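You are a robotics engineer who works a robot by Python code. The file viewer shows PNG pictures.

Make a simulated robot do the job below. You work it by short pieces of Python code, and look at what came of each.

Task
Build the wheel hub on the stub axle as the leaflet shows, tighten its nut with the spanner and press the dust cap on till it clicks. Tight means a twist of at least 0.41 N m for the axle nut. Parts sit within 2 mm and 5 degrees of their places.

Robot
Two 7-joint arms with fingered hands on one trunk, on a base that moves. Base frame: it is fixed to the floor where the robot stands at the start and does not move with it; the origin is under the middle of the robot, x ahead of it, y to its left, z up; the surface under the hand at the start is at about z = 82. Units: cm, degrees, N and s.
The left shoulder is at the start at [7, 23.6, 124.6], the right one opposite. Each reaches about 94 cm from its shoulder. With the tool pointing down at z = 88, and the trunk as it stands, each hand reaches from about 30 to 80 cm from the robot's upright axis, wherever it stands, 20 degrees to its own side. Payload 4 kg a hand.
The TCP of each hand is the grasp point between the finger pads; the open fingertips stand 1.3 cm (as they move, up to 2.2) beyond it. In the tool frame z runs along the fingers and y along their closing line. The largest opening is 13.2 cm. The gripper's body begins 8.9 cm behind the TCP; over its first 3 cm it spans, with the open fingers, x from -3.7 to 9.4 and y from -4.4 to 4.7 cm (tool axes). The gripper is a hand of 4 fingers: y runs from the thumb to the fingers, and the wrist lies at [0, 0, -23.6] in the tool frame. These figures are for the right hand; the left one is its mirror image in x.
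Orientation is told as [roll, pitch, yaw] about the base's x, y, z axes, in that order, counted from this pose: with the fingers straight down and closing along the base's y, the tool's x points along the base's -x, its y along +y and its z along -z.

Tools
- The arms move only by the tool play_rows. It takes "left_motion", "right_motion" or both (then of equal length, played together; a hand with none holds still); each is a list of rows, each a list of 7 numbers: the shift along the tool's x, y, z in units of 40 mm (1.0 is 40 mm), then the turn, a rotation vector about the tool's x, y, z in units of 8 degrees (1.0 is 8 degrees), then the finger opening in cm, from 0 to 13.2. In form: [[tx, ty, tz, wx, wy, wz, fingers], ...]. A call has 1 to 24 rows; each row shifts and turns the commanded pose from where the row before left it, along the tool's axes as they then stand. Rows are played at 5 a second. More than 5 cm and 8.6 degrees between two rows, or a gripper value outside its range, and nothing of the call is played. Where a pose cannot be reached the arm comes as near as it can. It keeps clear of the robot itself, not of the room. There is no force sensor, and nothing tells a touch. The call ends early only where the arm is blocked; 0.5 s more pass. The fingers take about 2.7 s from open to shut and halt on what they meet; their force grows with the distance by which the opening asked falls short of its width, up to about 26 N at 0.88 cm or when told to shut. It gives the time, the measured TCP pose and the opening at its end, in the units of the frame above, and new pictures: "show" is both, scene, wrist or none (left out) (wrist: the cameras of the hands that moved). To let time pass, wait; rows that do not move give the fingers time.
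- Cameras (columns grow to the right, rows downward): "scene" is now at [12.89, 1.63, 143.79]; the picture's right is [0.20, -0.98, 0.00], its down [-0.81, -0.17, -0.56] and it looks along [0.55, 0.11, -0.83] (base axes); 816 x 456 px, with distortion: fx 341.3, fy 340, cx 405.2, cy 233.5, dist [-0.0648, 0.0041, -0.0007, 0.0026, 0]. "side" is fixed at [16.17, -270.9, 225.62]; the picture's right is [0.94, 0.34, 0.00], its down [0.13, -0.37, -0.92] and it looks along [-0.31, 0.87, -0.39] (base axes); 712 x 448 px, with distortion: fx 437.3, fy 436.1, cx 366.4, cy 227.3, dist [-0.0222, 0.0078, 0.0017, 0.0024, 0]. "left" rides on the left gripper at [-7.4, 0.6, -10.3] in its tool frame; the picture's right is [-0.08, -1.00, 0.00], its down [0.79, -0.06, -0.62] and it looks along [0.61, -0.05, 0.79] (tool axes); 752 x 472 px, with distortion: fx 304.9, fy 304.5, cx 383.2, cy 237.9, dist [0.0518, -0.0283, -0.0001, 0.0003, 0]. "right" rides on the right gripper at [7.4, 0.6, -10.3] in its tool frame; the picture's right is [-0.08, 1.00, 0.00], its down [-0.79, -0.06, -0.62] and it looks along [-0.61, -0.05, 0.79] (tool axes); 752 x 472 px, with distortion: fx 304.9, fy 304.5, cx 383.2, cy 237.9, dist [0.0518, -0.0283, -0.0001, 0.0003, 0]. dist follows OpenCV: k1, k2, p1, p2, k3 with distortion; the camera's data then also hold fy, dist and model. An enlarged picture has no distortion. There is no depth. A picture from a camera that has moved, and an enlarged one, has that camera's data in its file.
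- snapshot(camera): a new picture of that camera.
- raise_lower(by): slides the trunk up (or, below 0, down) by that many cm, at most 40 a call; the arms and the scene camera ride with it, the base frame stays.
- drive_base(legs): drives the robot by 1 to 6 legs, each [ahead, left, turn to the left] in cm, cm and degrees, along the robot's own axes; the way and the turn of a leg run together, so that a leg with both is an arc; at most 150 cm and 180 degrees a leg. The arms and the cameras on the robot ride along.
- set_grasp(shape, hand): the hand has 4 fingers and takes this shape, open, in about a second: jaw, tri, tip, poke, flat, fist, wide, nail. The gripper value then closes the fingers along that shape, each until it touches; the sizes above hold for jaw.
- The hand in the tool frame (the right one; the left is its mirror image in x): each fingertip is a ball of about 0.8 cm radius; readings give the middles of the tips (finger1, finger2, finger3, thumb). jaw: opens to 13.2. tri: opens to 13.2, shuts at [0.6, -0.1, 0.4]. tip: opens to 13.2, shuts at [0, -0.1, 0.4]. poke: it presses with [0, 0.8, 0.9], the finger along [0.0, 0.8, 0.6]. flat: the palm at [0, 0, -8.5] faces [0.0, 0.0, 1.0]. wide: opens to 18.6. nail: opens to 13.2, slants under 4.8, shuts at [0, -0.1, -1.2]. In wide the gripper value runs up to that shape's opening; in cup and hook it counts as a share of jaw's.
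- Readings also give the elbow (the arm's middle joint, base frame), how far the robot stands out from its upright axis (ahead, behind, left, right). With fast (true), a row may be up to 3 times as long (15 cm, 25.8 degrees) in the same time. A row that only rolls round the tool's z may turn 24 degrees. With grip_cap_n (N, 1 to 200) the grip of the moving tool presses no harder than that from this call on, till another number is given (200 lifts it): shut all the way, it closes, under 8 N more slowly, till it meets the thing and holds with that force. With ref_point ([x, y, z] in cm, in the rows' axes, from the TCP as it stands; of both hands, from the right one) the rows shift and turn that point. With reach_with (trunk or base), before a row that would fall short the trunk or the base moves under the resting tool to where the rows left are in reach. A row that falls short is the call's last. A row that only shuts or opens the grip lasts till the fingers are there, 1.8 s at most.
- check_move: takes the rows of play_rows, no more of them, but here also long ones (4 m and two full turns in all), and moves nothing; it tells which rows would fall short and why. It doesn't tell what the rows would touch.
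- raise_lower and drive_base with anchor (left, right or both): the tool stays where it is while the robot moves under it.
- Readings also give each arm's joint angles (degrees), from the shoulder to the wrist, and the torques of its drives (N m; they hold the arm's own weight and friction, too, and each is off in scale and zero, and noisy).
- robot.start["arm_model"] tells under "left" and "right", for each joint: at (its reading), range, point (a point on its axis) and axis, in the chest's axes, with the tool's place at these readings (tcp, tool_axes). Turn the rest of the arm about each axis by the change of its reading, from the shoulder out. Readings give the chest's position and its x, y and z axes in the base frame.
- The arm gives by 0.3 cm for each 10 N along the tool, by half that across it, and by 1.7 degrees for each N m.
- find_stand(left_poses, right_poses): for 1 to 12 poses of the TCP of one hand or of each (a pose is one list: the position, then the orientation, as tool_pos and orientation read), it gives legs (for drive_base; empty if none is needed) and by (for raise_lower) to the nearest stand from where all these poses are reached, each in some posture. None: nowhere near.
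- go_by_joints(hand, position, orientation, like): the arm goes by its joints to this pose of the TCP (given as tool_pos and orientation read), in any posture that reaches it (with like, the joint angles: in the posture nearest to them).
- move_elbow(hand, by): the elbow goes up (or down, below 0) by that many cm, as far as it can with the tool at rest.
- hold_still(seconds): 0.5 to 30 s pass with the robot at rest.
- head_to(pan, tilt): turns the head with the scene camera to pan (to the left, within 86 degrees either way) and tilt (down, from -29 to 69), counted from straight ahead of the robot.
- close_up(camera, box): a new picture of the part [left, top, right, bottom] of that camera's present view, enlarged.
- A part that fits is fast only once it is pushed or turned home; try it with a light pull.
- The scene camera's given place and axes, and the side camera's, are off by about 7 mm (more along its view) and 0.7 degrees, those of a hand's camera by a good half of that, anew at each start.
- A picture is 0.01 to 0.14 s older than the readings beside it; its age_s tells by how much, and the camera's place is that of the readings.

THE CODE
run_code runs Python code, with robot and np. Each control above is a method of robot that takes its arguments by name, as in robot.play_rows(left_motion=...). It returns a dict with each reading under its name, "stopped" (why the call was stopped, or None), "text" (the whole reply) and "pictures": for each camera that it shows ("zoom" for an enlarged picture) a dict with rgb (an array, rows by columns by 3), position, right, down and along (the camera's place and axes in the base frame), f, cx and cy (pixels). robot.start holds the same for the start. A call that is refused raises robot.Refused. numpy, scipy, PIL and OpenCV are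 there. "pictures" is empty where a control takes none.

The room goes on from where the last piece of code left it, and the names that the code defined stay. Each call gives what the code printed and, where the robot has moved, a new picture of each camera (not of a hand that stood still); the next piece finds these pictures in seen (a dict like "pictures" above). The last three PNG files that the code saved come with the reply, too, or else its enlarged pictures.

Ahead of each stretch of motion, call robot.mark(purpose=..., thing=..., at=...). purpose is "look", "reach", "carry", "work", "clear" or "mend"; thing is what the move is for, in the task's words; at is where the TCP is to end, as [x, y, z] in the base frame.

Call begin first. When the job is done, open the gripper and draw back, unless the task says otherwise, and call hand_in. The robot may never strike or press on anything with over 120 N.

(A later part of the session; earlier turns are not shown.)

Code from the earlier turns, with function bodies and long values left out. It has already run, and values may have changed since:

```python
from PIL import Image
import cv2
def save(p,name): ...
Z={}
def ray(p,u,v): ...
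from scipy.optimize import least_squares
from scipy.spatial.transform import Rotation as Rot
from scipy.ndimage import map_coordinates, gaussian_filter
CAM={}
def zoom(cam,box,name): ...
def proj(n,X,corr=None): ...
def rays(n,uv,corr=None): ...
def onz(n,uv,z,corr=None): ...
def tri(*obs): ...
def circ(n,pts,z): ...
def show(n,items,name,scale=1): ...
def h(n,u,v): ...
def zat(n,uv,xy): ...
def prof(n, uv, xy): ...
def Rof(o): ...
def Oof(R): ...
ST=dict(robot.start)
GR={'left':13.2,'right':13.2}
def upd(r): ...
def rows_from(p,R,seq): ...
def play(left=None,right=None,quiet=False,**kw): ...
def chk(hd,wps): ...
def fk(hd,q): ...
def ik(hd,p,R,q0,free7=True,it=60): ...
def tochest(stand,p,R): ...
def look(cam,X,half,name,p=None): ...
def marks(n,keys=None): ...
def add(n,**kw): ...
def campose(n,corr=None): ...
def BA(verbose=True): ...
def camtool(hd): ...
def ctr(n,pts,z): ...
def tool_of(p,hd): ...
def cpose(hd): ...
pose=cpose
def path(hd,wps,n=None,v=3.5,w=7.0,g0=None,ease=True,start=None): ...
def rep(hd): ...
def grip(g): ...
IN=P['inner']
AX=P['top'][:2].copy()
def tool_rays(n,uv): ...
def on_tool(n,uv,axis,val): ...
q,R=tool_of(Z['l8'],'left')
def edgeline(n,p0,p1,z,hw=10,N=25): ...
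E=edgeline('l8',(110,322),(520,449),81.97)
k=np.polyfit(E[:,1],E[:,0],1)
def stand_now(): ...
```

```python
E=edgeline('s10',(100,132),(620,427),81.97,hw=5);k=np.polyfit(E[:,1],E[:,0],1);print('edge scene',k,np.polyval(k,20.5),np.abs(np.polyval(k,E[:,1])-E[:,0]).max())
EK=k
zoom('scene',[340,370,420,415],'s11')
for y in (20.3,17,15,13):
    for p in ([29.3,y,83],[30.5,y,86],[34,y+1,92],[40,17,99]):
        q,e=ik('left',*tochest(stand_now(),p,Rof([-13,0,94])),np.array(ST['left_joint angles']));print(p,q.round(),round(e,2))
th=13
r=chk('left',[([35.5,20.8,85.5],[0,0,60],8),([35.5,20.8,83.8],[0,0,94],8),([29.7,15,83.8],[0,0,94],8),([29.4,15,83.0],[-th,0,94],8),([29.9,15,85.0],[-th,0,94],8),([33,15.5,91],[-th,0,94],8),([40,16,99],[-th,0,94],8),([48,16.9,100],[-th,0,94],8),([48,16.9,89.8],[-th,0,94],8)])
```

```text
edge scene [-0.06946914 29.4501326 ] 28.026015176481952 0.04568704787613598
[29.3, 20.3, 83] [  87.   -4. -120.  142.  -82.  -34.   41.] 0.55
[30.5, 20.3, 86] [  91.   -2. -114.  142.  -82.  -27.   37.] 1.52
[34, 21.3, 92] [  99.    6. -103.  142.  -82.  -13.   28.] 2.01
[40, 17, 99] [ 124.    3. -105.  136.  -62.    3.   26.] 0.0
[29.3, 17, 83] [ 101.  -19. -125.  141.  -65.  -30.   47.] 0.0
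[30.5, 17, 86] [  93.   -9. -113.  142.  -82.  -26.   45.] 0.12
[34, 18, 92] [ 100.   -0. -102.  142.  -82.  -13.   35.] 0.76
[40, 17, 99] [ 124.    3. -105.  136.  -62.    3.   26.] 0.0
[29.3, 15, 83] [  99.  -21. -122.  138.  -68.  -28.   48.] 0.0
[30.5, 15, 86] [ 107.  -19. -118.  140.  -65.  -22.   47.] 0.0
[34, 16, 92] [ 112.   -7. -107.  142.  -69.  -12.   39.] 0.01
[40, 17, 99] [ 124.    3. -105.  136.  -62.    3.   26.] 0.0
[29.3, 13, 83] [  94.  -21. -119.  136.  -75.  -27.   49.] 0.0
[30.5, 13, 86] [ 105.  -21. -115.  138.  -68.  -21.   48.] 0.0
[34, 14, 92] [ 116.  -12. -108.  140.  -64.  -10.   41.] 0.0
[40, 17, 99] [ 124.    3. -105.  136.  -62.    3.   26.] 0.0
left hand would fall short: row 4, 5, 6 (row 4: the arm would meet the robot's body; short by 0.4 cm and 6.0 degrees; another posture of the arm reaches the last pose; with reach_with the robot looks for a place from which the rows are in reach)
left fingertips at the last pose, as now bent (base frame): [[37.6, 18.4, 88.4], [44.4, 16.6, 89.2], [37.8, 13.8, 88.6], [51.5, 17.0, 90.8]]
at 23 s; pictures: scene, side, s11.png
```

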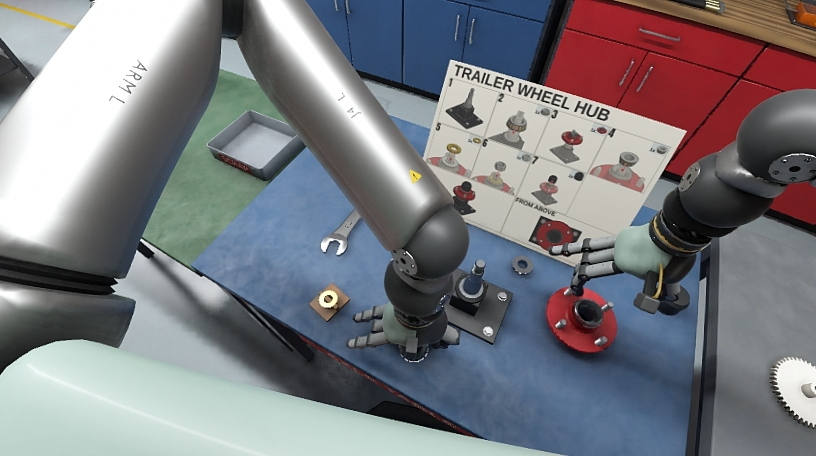

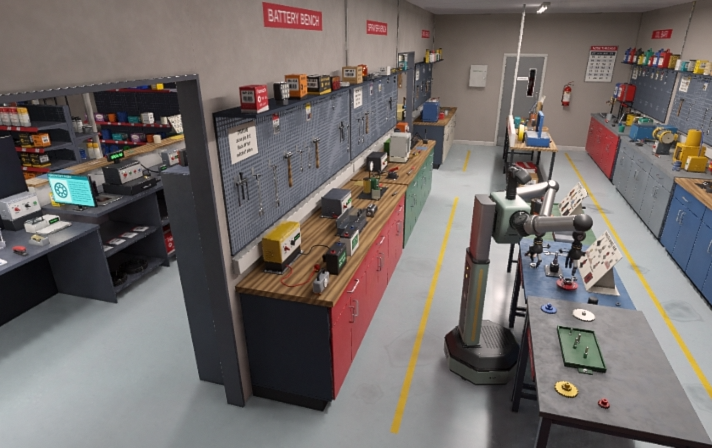

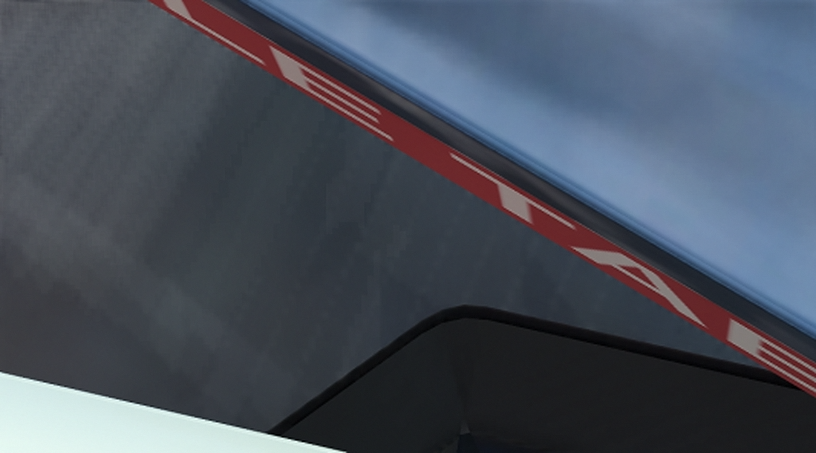

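```python
for y in (20.3,17):
    r=robot.find_stand(left_poses=[[29.1,y,83,-13,0,94],[30,y,87,-13,0,94],[34,y,93,-13,0,94],[48.2,16.9,100,-13,0,94],[48.2,16.9,89.8,-13,0,94]]);print(r['text'])
for y,th in ((20.3,13),(18.5,11),(20.3,10),(23,13)):
    x=np.polyval(EK,y)+1.2
    r=chk('left',[([35.5,20.8,85.5],[0,0,60],8),([35.5,20.8,83.8],[0,0,94],8),([x+.3,y,83.8],[0,0,94],8),([x,y,83.0],[-th,0,94],8),([x+.8,y,84.5],[-th,0,94],8),([x+7,y-1,88],[-th,0,94],8),([40,17,98],[-th,0,94],8),([48,16.9,100],[-th,0,94],8),([48,16.9,89.8],[-th,0,94],8)])
```

```text
legs: []
by: 10.0
legs: []
by: 10.0
left hand would fall short: row 5 (row 5: joint 4, 5 at its end (1 is at the shoulder); short by 0.9 cm and 1.0 degrees; another posture of the arm reaches the last pose; with reach_with the robot looks for a place from which the rows are in reach)
left fingertips at the last pose, as now bent (base frame): [[37.7, 18.4, 88.4], [44.4, 16.6, 89.2], [37.8, 13.8, 88.6], [51.5, 17.0, 90.8]]
every row is in reach
left fingertips at the last pose, as now bent (base frame): [[37.6, 18.4, 88.8], [44.3, 16.6, 89.3], [37.8, 13.8, 88.9], [51.5, 17.0, 90.6]]
every row is in reach
left fingertips at the last pose, as now bent (base frame): [[37.6, 18.4, 88.9], [44.3, 16.6, 89.4], [37.8, 13.8, 89.1], [51.5, 17.0, 90.6]]
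left hand would fall short: row 4, 5, 6 (row 4: joint 4, 5 at its end (1 is at the shoulder); short by 0.3 cm and 6.0 degrees; another posture of the arm reaches the last pose; with reach_with the robot looks for a place from which the rows are in reach)
left fingertips at the last pose, as now bent (base frame): [[37.7, 18.4, 88.4], [44.4, 16.6, 89.2], [37.8, 13.8, 88.6], [51.5, 17.0, 90.8]]
at 23 s; pictures: scene, side
```

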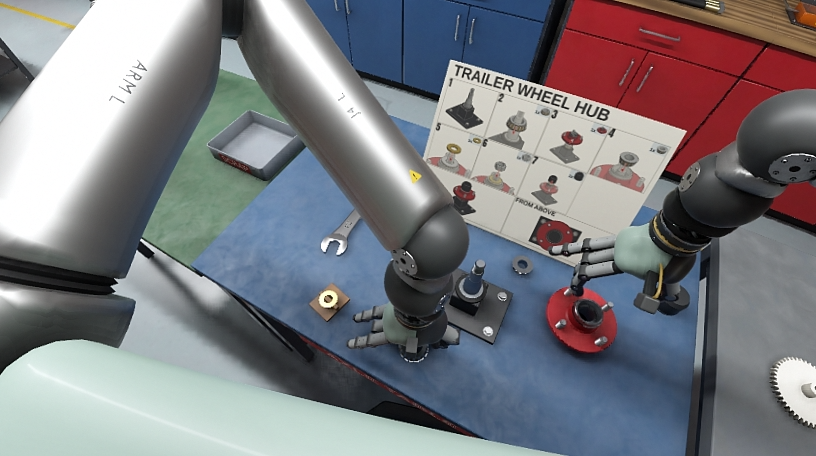

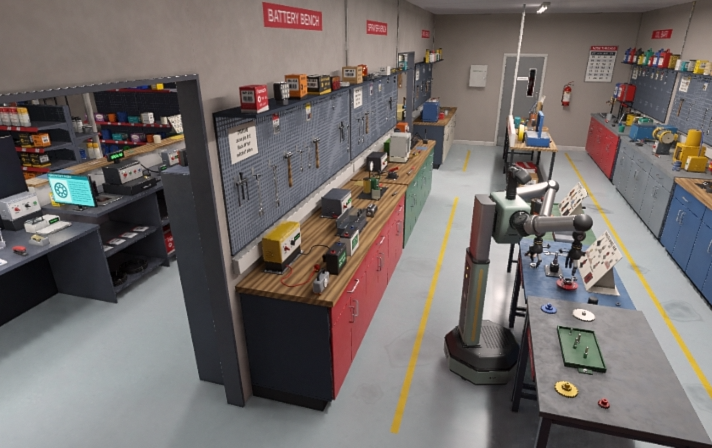

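```python
robot.mark(purpose='mend',thing='inner bearing (slide it to the table edge to take it by its rim)',at=[35.55,20.75,83.7])
r=upd(robot.raise_lower(by=8,anchor='both'));print(r['stopped'],ST['chest position']);rep('left');rep('right')
upd(robot.set_grasp(shape='jaw',hand='left'));GR['left']=13.2
play(left=path('left',[([35.6,20.8,85.1],[0,0,60],8.5),([35.5,20.75,83.7],[0,0,94],6.0)],w=7.5))
play(left=grip(0),grip_cap_n=3)
zoom('left',[270,140,500,340],'l11')
```

```text
None [9.61, 7.39, 132.48]
left cam-pose [35.87 20.98 84.64] [ 0.1  -0.33 24.81] | read [35.64, 20.77, 84.75] [0.2, -0.4, 24.7] gap 6.15 
  tips [[-2.33, 10.32, -1.15], [-0.08, 3.9, -0.12], [2.31, 10.13, -1.1], [0.09, -4.09, -0.3]] 
  q [97.7, -1.7, -133.3, 122.9, -48.4, -15.4, -60.4] tq [15.4, 1.17, 6.6, 1.8, -0.13, 0.04, 0.02]
right cam-pose [55.99 -2.4  95.13] [-0.22  0.23  6.16] | read [55.89, -2.35, 94.95] [-0.2, 0.3, 6.2] gap 7.52 
  tips [[2.28, 4.51, 0.51], [0.06, 4.52, 0.55], [-2.29, 9.94, -1.03], [0.02, -4.77, 0.42]] 
  q [114.6, 48.7, -134.5, 127.5, -60.5, -1.9, 86.8] tq [13.34, -3.85, 7.14, -1.15, 0.12, 0.21, -0.16]
t 28.3 chest [9.48, 7.33, 132.69] rows 12
left cam-pose [35.37 20.75 83.69] [ 0.26 -0.12 94.18] | read [35.46, 20.69, 83.86] [0.3, -0.2, 94.0] gap 5.67 
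  tips [[-2.27, 3.69, 0.49], [-0.06, 3.71, 0.51], [2.29, 3.87, 0.5], [-0.01, -3.66, 0.38]] 
  q [88.7, 4.3, -126.4, 120.7, -58.3, -18.8, 4.7] tq [14.93, 0.2, 7.28, 1.94, 0.11, 0.07, -0.15]
t 29.6 chest [9.47, 7.33, 132.69] rows 1
left cam-pose [35.37 20.77 83.7 ] [ 0.27 -0.13 94.1 ] | read [35.45, 20.71, 83.86] [0.3, -0.2, 94.0] gap 3.95 
  tips [[-2.24, 2.19, 0.55], [-0.04, 3.05, 0.63], [2.29, 2.25, 0.48], [-0.01, -3.13, 0.35]] 
  q [88.7, 4.3, -126.4, 120.8, -58.3, -18.8, 4.6] tq [14.54, -0.24, 7.5, 1.89, -0.01, 0.04, 0.0]
at 30 s; pictures: scene, left, side, l11.png
```

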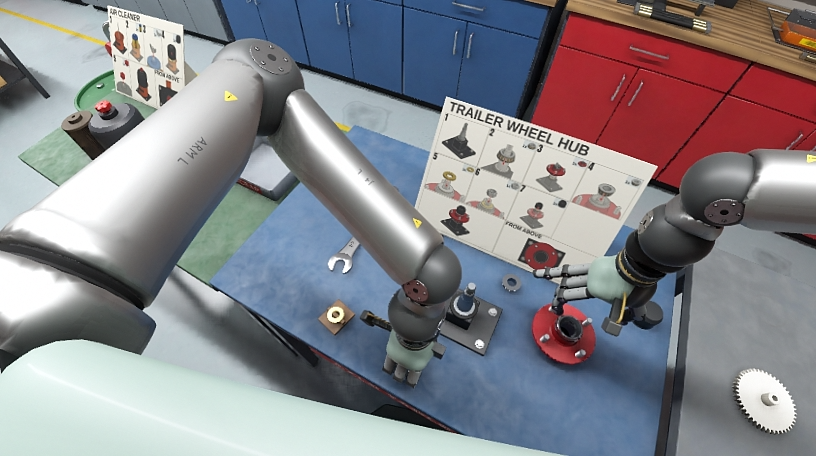

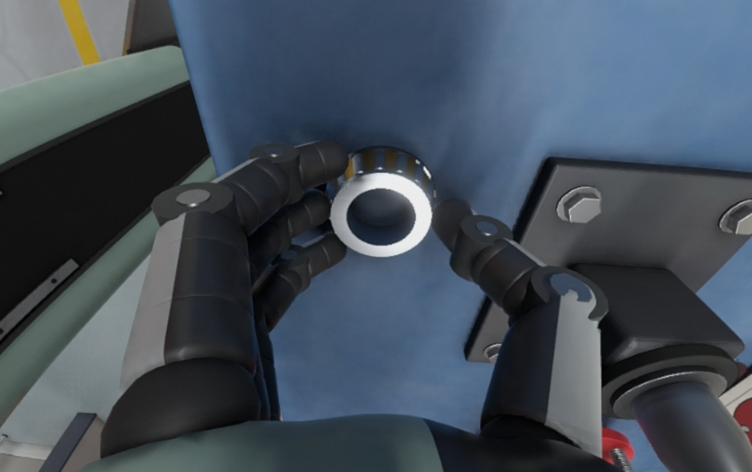

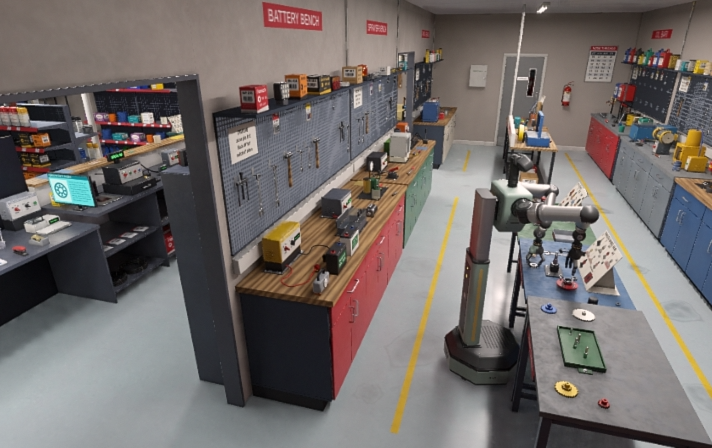

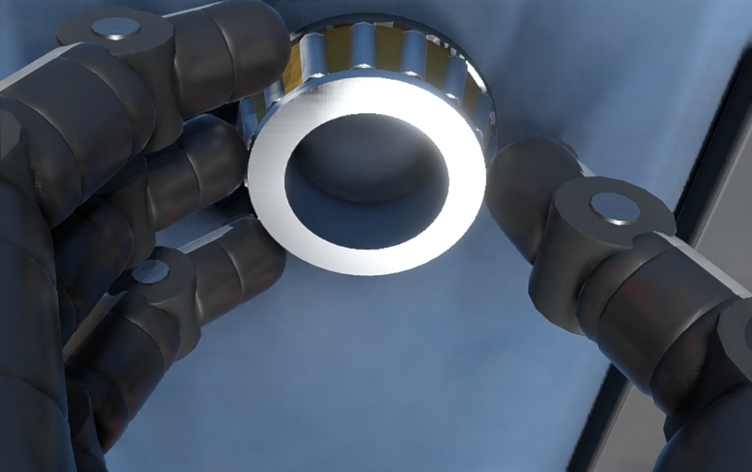

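```python
robot.mark(purpose='mend',thing='inner bearing (slide it to the table edge to take it by its rim)',at=[29.45,20.3,83.7])
play(left=[[0,d/4,0,0,0,0,0] for d in (.5,1.0,1.2,1.2,1.0,.7,.35)])
zoom('left',[270,120,500,340],'l12');look('side',[30,20.5,83.5],5,'side10');
```

```text
t 31.4 chest [9.51, 7.45, 132.57] rows 7
left cam-pose [29.59 20.33 83.79] [ 0.13 -0.17 93.94] | read [29.41, 20.36, 83.9] [0.3, -0.2, 94.0] gap 3.47 
  tips [[-2.3, 1.24, 0.51], [0.0, 2.83, 0.45], [2.31, 2.09, 0.54], [0.02, -3.21, 0.4]] 
  q [86.6, 1.7, -128.2, 128.8, -60.5, -25.7, 14.5] tq [13.67, 0.08, 6.17, 3.18, 0.06, 0.26, -0.09]
at 31 s; pictures: scene, left, side, l12.png, side10.png
```

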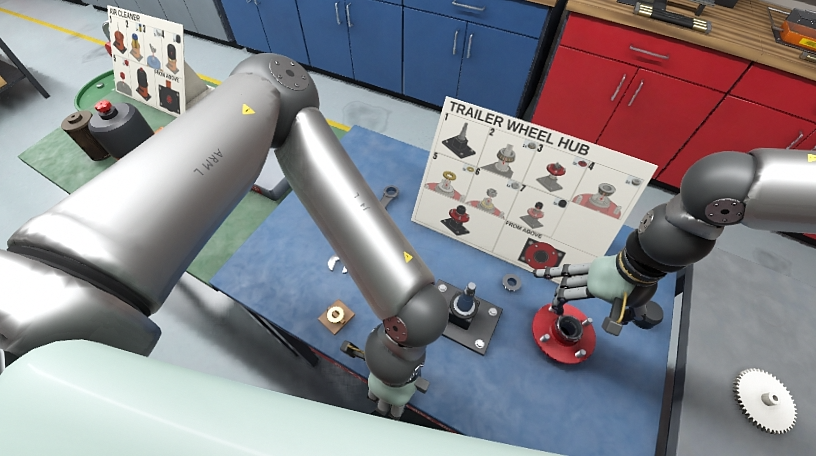

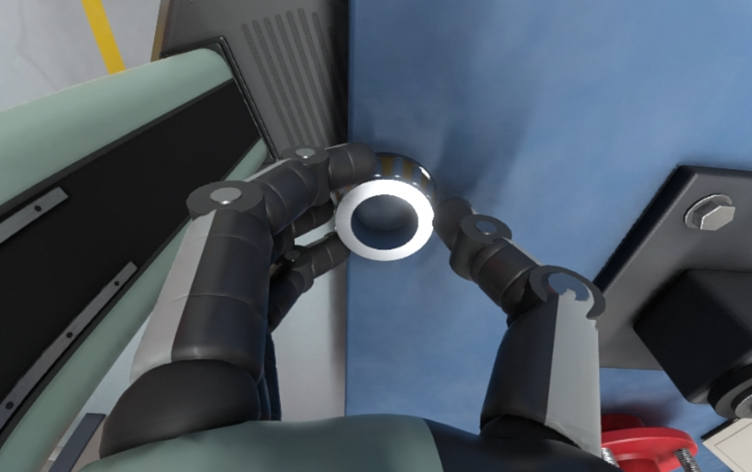

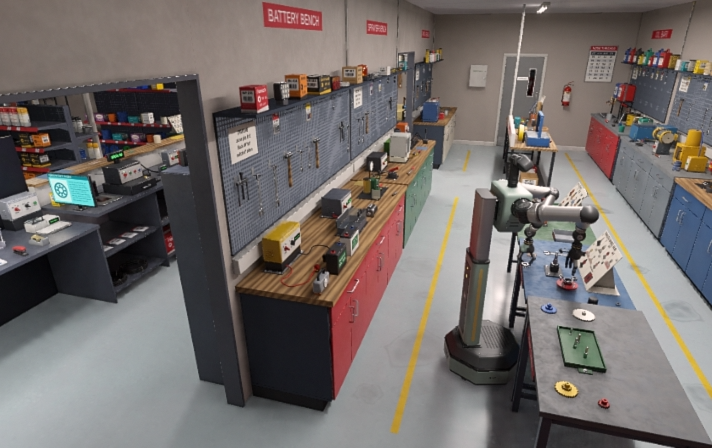

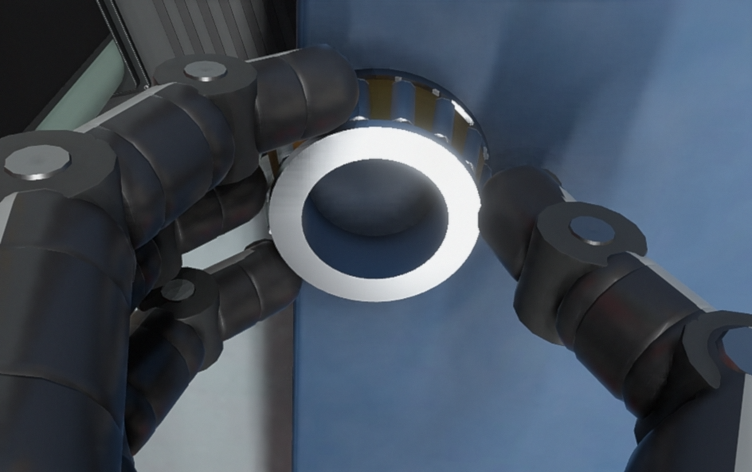

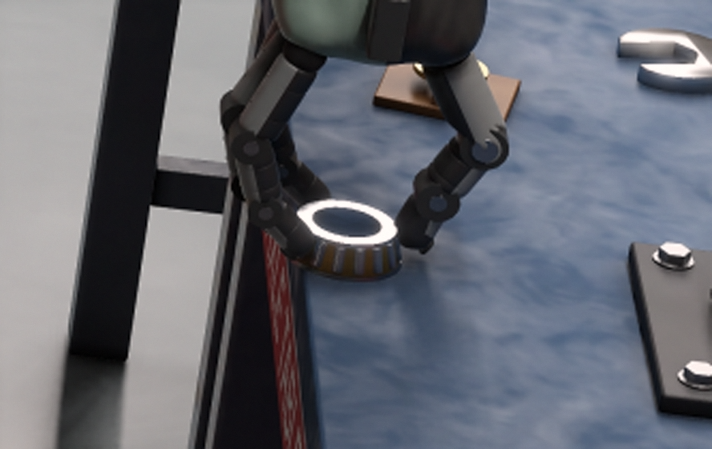

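```python
def axes_of(tx,ty): return Rot.from_rotvec(np.radians([tx,ty,0])).as_matrix()
def cpts(c,tilt,dz,D,t): return np.array(c)+np.c_[D/2*np.cos(t),D/2*np.sin(t),np.full(len(t),dz)]@axes_of(*tilt).T
def fitc(n,c0,circles,free='xyz',tilt=(0,0),hws=(14,6,3),out=None,freeD=()):
    # circles: (dz,D[,image-angle range]) ; edge based fit
    im=gaussian_filter(Z[n]['rgb'].astype(float),(1,1,0));H,W=im.shape[:2]
    x=np.r_[c0,tilt,[c[1] for c in circles]].astype(float)
    idx=[i for i,k in enumerate('xyzab') if k in free]+[5+i for i in freeD]
    T=np.linspace(0,2*np.pi,90,endpoint=False)
    for hw in hws:
        E=[];s=np.arange(-hw,hw+.01,.25)
        for j,c in enumerate(circles):
            uv=proj(n,cpts(x[:3],x[3:5],c[0],x[5+j],T));tg=np.roll(uv,-1,0)-np.roll(uv,1,0);nn=np.c_[tg[:,1],-tg[:,0]];nn/=np.linalg.norm(nn,axis=1,keepdims=True)
            ang=np.degrees(np.arctan2(-(uv-uv.mean(0))[:,1],(uv-uv.mean(0))[:,0]))
            for i in range(len(T)):
                if len(c)>2 and not any((ang[i]-a)%360<=(b-a) for a,b in c[2]): continue
                if not(2<uv[i,0]<W-2 and 2<uv[i,1]<H-2): continue
                pts=uv[i]+s[:,None]*nn[i]
                v=np.stack([map_coordinates(im[...,k],[pts[:,1],pts[:,0]],order=1,mode='nearest') for k in range(3)],1)
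                g=gaussian_filter(np.linalg.norm(np.gradient(v,axis=0),axis=1),2)*np.exp(-.5*(s/hw)**2);m=g.argmax()
                if 0<m<len(s)-1 and g[m]>.5: E.append((j,T[i],*pts[m],*nn[i]))
        E=np.array(E)
        def f(y):
            xx=x.copy();xx[idx]=y;r=np.zeros(len(E))
            for j,c in enumerate(circles):
                m=E[:,0]==j
                if m.any(): r[m]=((proj(n,cpts(xx[:3],xx[3:5],c[0],xx[5+j],E[m,1]))-E[m,2:4])*E[m,4:6]).sum(1)
            return r
        sol=least_squares(f,x[idx],loss='cauchy',f_scale=max(hw/5,.6));x[idx]=sol.x
    if out:
        I=Z[n]['rgb'].astype(np.uint8).copy()
        for j,c in enumerate(circles):
            for u,v in proj(n,cpts(x[:3],x[3:5],c[0],x[5+j],T[::2])): cv2.circle(I,(int(round(u)),int(round(v))),1,(0,255,0),-1)
        Image.fromarray(I).save(out)
    print(n,'c',x[:3].round(3),'tilt',x[3:5].round(1),'D',x[5:].round(3),'med',np.median(np.abs(sol.fun)).round(2),'N',len(E))
    return x
def intool(n,X):
    q,R=tool_of(Z[n],CAM[n]);return (R.T@(np.array(X)-q)).round(3)
c,_=circ('l11',[(285,180),(449,180),(367,114),(367,249)],83.5)
x=fitc('l11',[*c,83.5],[(0,3.0),(0,4.36)],'xyzab',freeD=[1]);print(intool('l11',x[:3]))
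c,_=circ('l12',[(302,218),(448,218),(375,158),(375,277)],83.5)
x=fitc('l12',[*c,83.5],[(0,3.0),(0,4.36)],'xyzab',freeD=[1],out='a.png');print(intool('l12',x[:3]))
zt=x[2]-1.55
E=edgeline('l12',(296,330),(294,460),zt,hw=6);E2=edgeline('l12',(298,3),(298,40),zt,hw=6,N=6);E=np.r_[E,E2];k=np.polyfit(E[:,1],E[:,0],1);print(k,'centre inside edge by',x[0]-np.polyval(k,x[1]))
for n,pts in (('l4',[(284,200),(445,200),(364,133),(364,267)]),('l6',[(288,205),(453,205),(370,138),(370,273)]),('l8',[(310,195),(461,195),(386,128),(386,257)]),('l3_in',[(261,280),(484,280),(372,177),(372,381)])):
    c,_=circ(n,pts,83.5);x=fitc(n,[*c,83.5],[(0,3.0),(0,4.36)],'xyzab',freeD=[1]);print(intool(n,x[:3]))
```

```text
l11 c [35.5   20.914 83.424] tilt [-0.3  0.2] D [3.    4.342] med 0.02 N 180
[-0.134 -0.143  0.277]
l12 c [29.921 20.165 83.427] tilt [-0.3  0.1] D [3.    4.344] med 0.02 N 180
[ 0.184 -0.319  0.358]
[-0.0710319  29.58507462] centre inside edge by 1.7680933190676278
l4 c [35.661 20.789 83.533] tilt [0.  0.3] D [3.    4.327] med 0.12 N 180
[ 0.094 -0.118  0.026]
l6 c [35.689 20.634 83.586] tilt [-0.1  0.3] D [3.    4.328] med 0.14 N 178
[ 0.098 -0.217 -0.138]
l8 c [35.828 20.68  83.472] tilt [0.  0.2] D [3.    4.327] med 0.08 N 180
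[ 0.175 -0.288  1.181]
l3_in c [35.546 20.794 83.603] tilt [0.  0.4] D [3.    4.319] med 0.03 N 180
[-0.298 -0.283  4.37 ]
at 31 s; pictures: a.png
```

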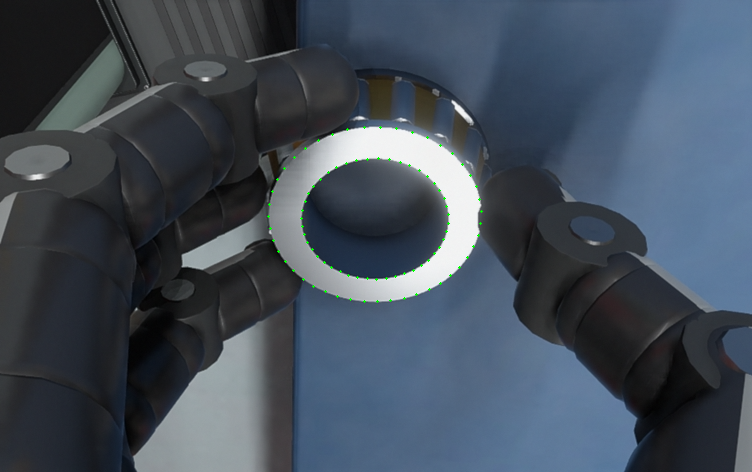

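```python
for H in (1.5,1.6):
    x=fitc('l8',[35.83,20.68,83.47],[(0,3.0),(0,4.327),(-H,5.18,[(10,170)])],'xyzab',freeD=[2])
    x=fitc('l8',[35.83,20.68,83.47],[(0,3.0),(0,4.327),(-H,3.0,[(215,325)])],'xyzab',freeD=[2],out='a.png')
robot.mark(purpose='mend',thing='inner bearing (take it by its overhanging rim)',at=[29.1,20.0,82.75])
p,R=pose('left');n_=R[:,1];th=12.4
p1=p+n_*.42;p2=p1+n_*.07+R[:,0]*.36+[0,0,-1.05]
rows=rows_from(p,R,[(p+n_*.25,R,0),(p1,R,0)])+grip(6.2)
rows+=path('left',[(p2,[-th,0,94],6.2)],start=(p1,R),g0=6.2,n=5)
play(left=rows)
zoom('left',[250,120,520,340],'l13');look('side',[30,20.5,83.5],4,'side11');
```

```text
l8 c [35.826 20.679 83.467] tilt [-0.   0.2] D [3.    4.327 5.31 ] med 0.12 N 215
l8 c [35.828 20.679 83.472] tilt [-0.   0.2] D [3.    4.327 2.901] med 0.1 N 206
l8 c [35.827 20.679 83.469] tilt [-0.   0.2] D [3.    4.327 5.248] med 0.12 N 218
l8 c [35.826 20.678 83.468] tilt [-0.   0.2] D [3.    4.327 3.021] med 0.09 N 206
t 34.3 chest [9.5, 7.43, 132.57] rows 8
left cam-pose [29.08 20.03 82.69] [-12.57   0.34  94.09] | read [29.0, 19.86, 82.8] [-12.6, 0.2, 93.9] gap 6.23 
  tips [[-2.31, 3.88, 0.48], [0.01, 3.94, 0.61], [2.3, 3.84, 0.54], [-0.02, -4.1, 0.36]] 
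  q [82.1, -7.1, -134.0, 131.7, -67.7, -44.8, 30.7] tq [12.78, -1.67, 6.05, 3.71, -0.28, -0.08, -0.02]
at 34 s; pictures: scene, left, side, a.png, l13.png, side11.png
```

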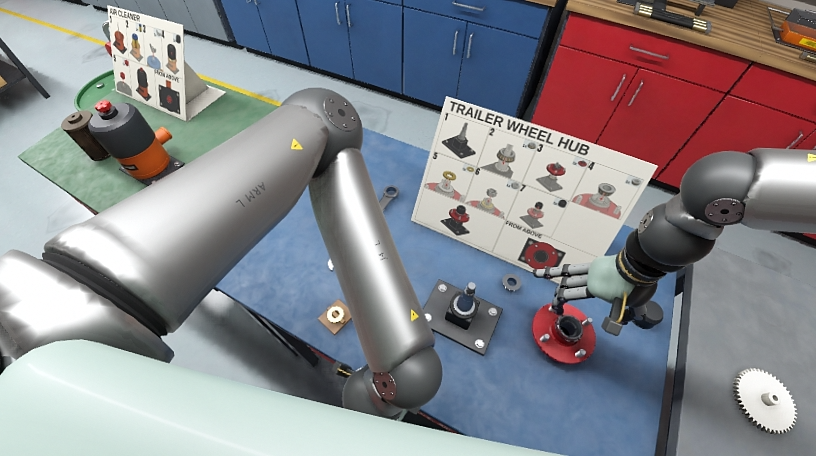

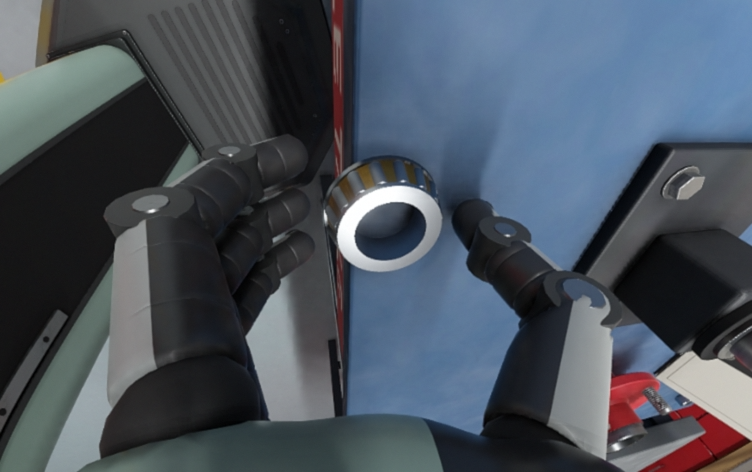

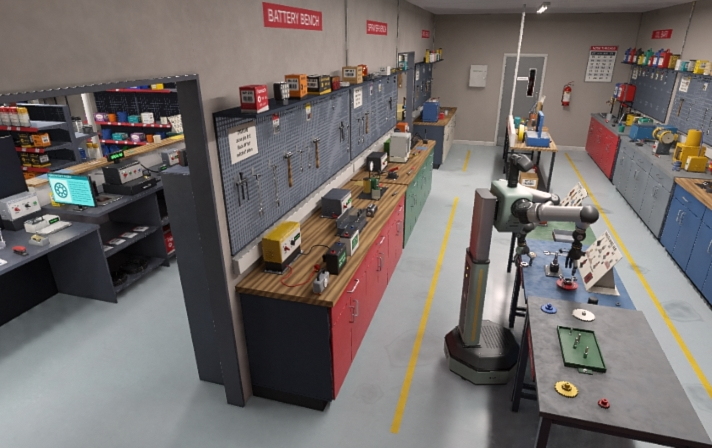

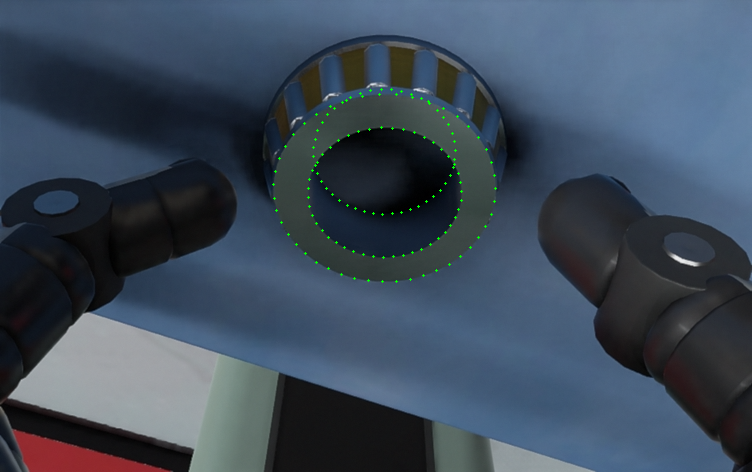

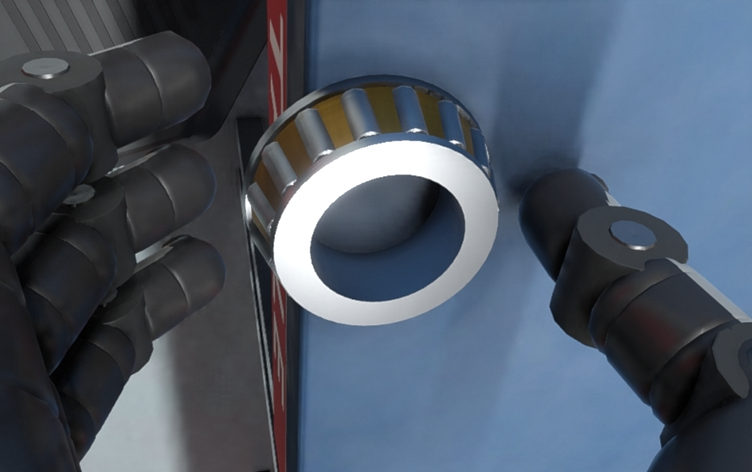

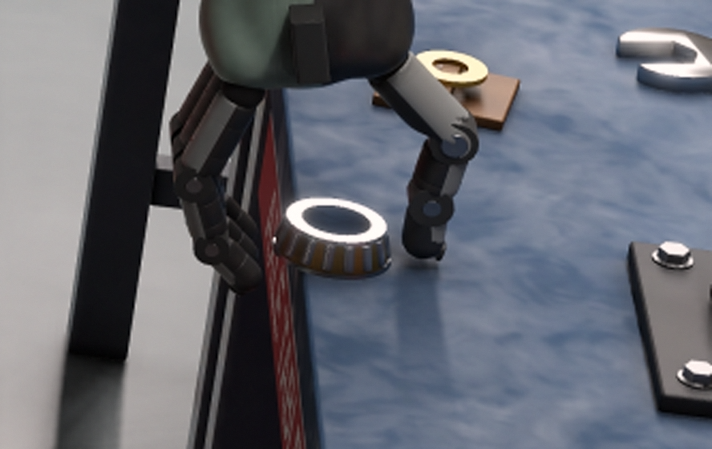

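```python
c,_=circ('l13',[(310,255),(465,222),(400,174),(375,301)],83.5)
x=fitc('l13',[*c,83.5],[(0,3.0),(0,4.34)],'xyzab',out='a.png');t=intool('l13',x[:3]);print(t)
q,R=tool_of(Z['l13'],'left');A=axes_of(*x[3:5]);top=t+[.17,.18,0]
for tip in [(-2.3,2.5,.5),(0,3.4,.52),(2.3,2.5,.5),(0,-3.3,.42)]:
    d=A.T@(R@(np.array(tip)-top));print(tip,'r',np.hypot(*d[:2]).round(2),'h',(d[2]+1.58).round(2))
E=edgeline('l13',(303,330),(300,460),x[2]-1.58,hw=5);k=np.polyfit(E[:,1],E[:,0],1);print('inside',x[0]-np.polyval(k,x[1]))
```

```text
l13 c [29.44  20.233 83.548] tilt [-0.3  0.1] D [3.   4.34] med 0.01 N 180
[-0.172 -0.549 -0.753]
(-2.3, 2.5, 0.5) r 3.41 h -0.28
(0, 3.4, 0.52) r 3.4 h -0.49
(2.3, 2.5, 0.5) r 3.42 h -0.27
(0, -3.3, 0.42) r 3.12 h 1.08
inside 1.3049448950173037
at 34 s; pictures: a.png
```

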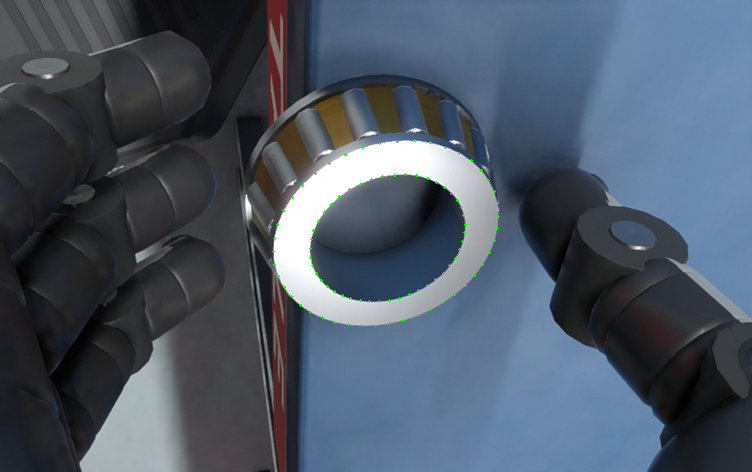

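```python
p,R=pose('left')
play(left=rows_from(p,R,[(p+[0,0,.15],R,5.6)])+grip(0)+grip(0),grip_cap_n=8)
zoom('left',[250,120,520,340],'l14');look('side',[30,20.5,83.5],4,'side12');
x=fitc('l14',x[:3],[(0,3.0),(0,4.34)],'xyzab',hws=(25,10,4));print(intool('l14',x[:3]))
```

```text
t 36.0 chest [9.48, 7.43, 132.57] rows 3
left cam-pose [29.03 19.98 82.91] [-12.45   0.34  93.93] | read [28.95, 19.95, 83.09] [-12.5, 0.2, 93.9] gap 4.18 
  tips [[-2.28, 2.3, 0.57], [0.06, 3.35, 0.49], [2.27, 2.38, 0.6], [-0.03, -3.43, 0.41]] 
  q [82.4, -7.2, -133.8, 132.1, -68.1, -44.6, 31.2] tq [12.32, -1.34, 5.82, 3.62, -0.18, -0.23, -0.11]
l14 c [29.43  20.17  83.521] tilt [-0.3  0.2] D [3.   4.34] med 0.01 N 180
[-0.159 -0.533 -0.51 ]
at 36 s; pictures: scene, left, side, l14.png, side12.png
```

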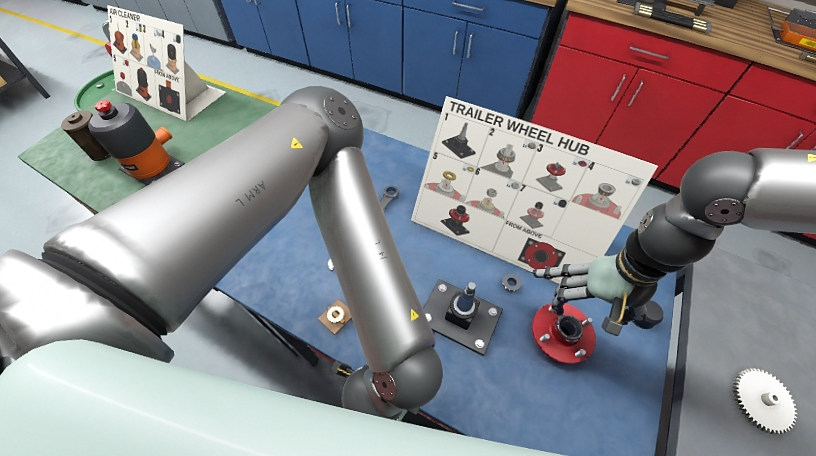

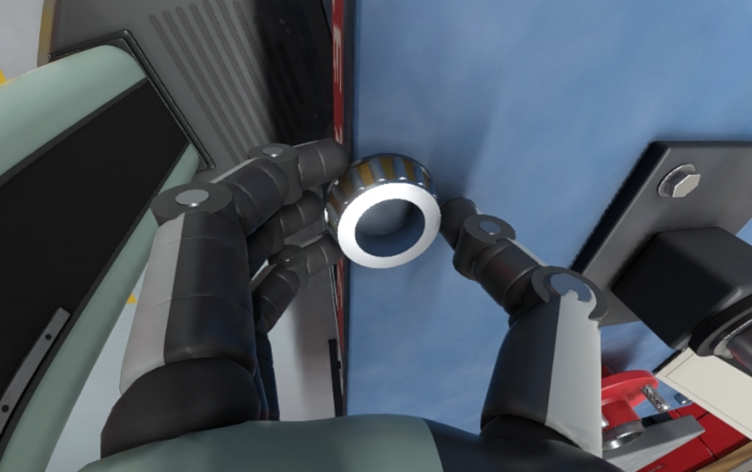

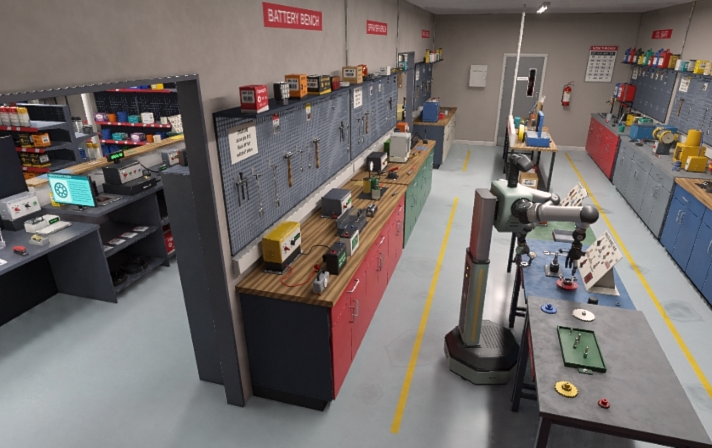

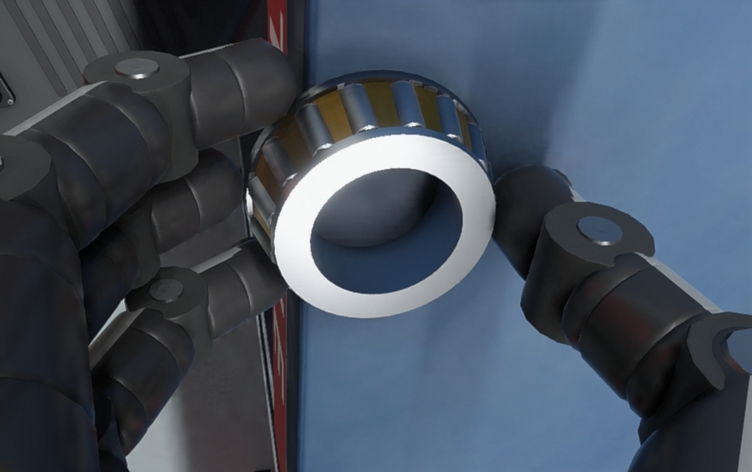

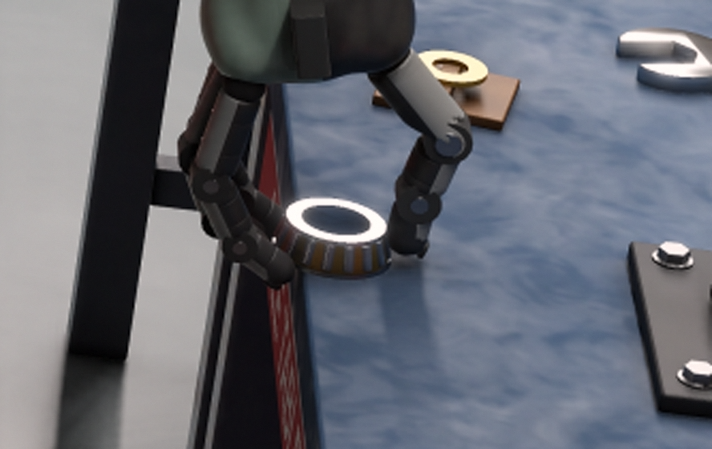

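```python
robot.mark(purpose='carry',thing='inner bearing onto the stub axle',at=[47.8,16.8,89.8])
p,R=pose('left')
play(left=rows_from(p,R,[(p+[dx,0,dz],R,0) for dx,dz in ((0,.2),(0,.5),(.05,.9),(.15,1.3))]))
zoom('left',[250,120,520,340],'l15');look('side',[30,20.5,84],4,'side13');
q,R=tool_of(Z['l15'],'left')
x=fitc('l15',q+R@[-0.159,-0.533,-0.51],[(0,3.0),(0,4.34)],'xyzab',hws=(25,10,4));print(intool('l15',x[:3]))
```

```text
t 37.2 chest [9.48, 7.46, 132.72] rows 4
left cam-pose [29.11 19.83 84.11] [-12.51   0.3   94.02] | read [28.97, 19.67, 84.11] [-12.5, 0.2, 93.9] gap 4.13 
  tips [[-2.32, 2.14, 0.48], [0.02, 3.33, 0.49], [2.41, 2.43, 0.46], [-0.01, -3.09, 0.33]] 
  q [84.0, -8.1, -132.7, 133.4, -69.0, -43.2, 33.3] tq [12.29, -0.79, 6.05, 3.29, -0.26, -0.17, -0.05]
l15 c [29.374 20.006 84.718] tilt [-0.9 -0.9] D [3.   4.34] med 0.01 N 180
[-0.152 -0.399 -0.538]
at 37 s; pictures: scene, left, side, l15.png, side13.png
```

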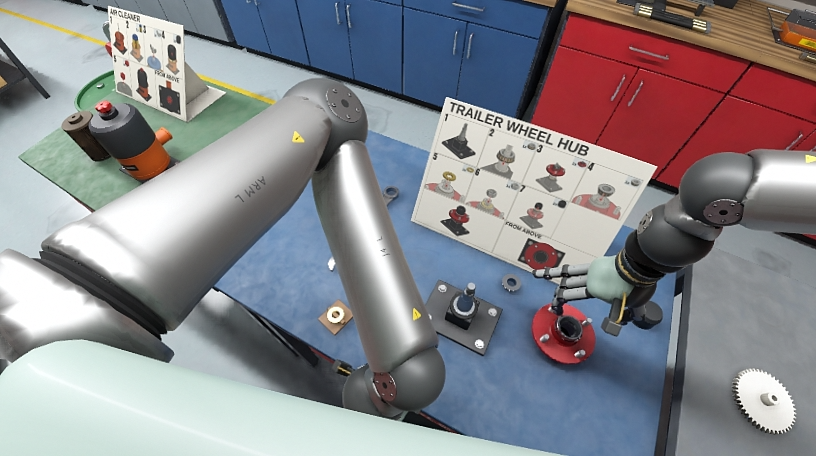

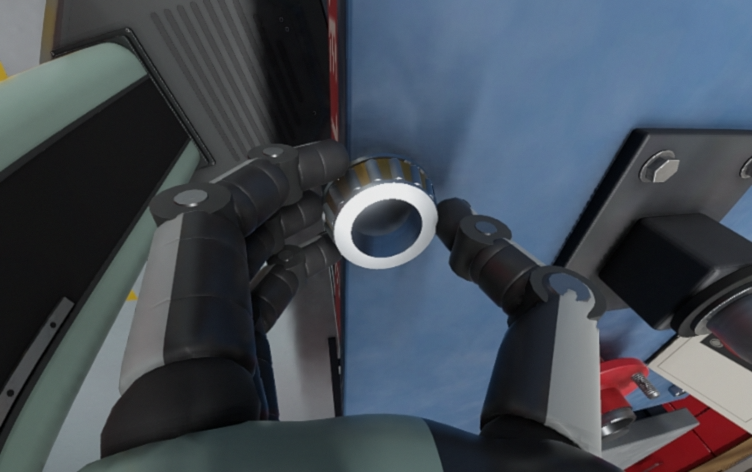

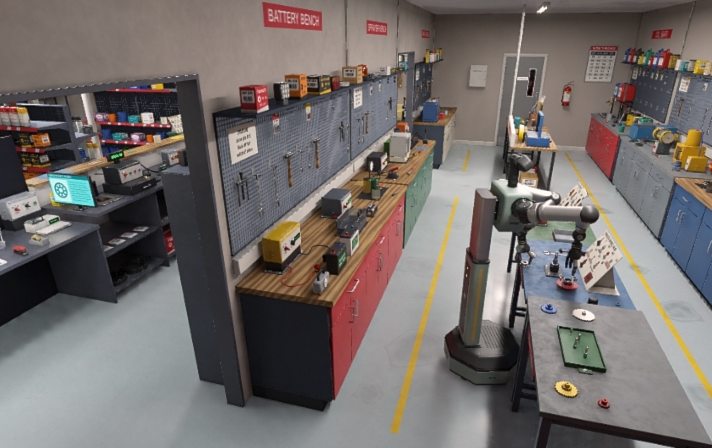

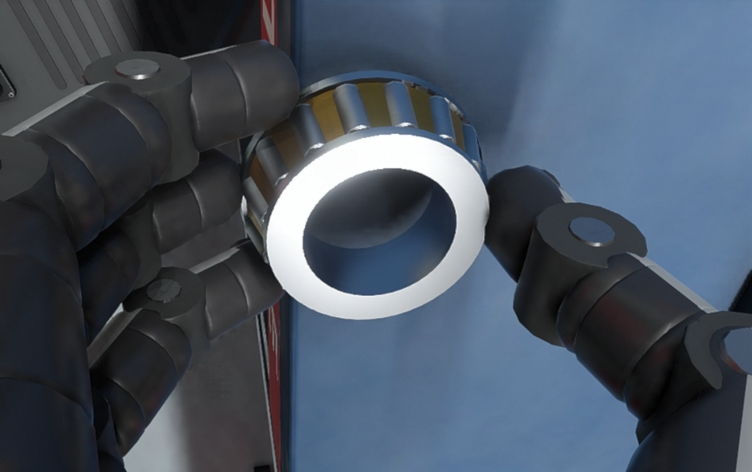

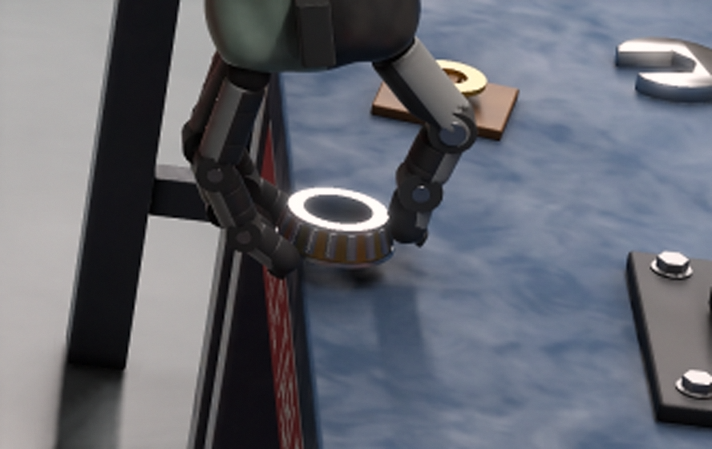

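```python
tb=intool('l15',x[:3]);O=[-12.4,0,94];Rt=Rof(O)
def tcp_for(X,t,R): return np.array(X,float)-R@np.array(t)
W=[(tcp_for([31.0,19.8,86.5],tb,Rt),O,0),(tcp_for([36,19,93],tb,Rt),O,0),(tcp_for([41,18,99.6],tb,Rt),O,0),(tcp_for([45.5,17.2,100.3],tb,Rt),O,0),(tcp_for([AX[0],AX[1],99.8],tb,Rt),O,0)]
rows=path('left',W,v=2.2);print(robot.check_move(left_motion=rows)['text'][:120])
play(left=rows)
zoom('left',[250,90,520,310],'l16');look('side',[48,17,97],6,'side14');
q,R=tool_of(Z['l16'],'left')
x=fitc('l16',q+R@tb,[(0,3.0),(0,4.34)],'xyzab',hws=(25,10,4));print(intool('l16',x[:3]))
```

```text
every row is in reach
left fingertips at the last pose, as now bent (base frame): [[45.7, 18.8, 98.3], [44.8, 16.4, 98.1
t 40.6 chest [9.56, 7.44, 132.41] rows 15
left cam-pose [47.9  16.96 99.17] [-1.217e+01 -6.000e-02  9.398e+01] | read [47.87, 16.85, 99.24] [-12.2, -0.3, 94.0] gap 4.13 
  tips [[-2.33, 2.18, 0.34], [0.02, 3.33, 0.49], [2.41, 2.43, 0.46], [-0.01, -3.09, 0.33]] 
  q [105.9, 1.6, -108.5, 118.4, -68.8, -6.5, 8.4] tq [16.17, 1.72, 9.1, -0.89, -0.04, -0.35, -0.02]
l16 c [48.165 17.14  99.78 ] tilt [-0.7 -0.6] D [3.   4.34] med 0.06 N 180
[-0.165 -0.394 -0.535]
at 41 s; pictures: scene, left, side, l16.png, side14.png
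```

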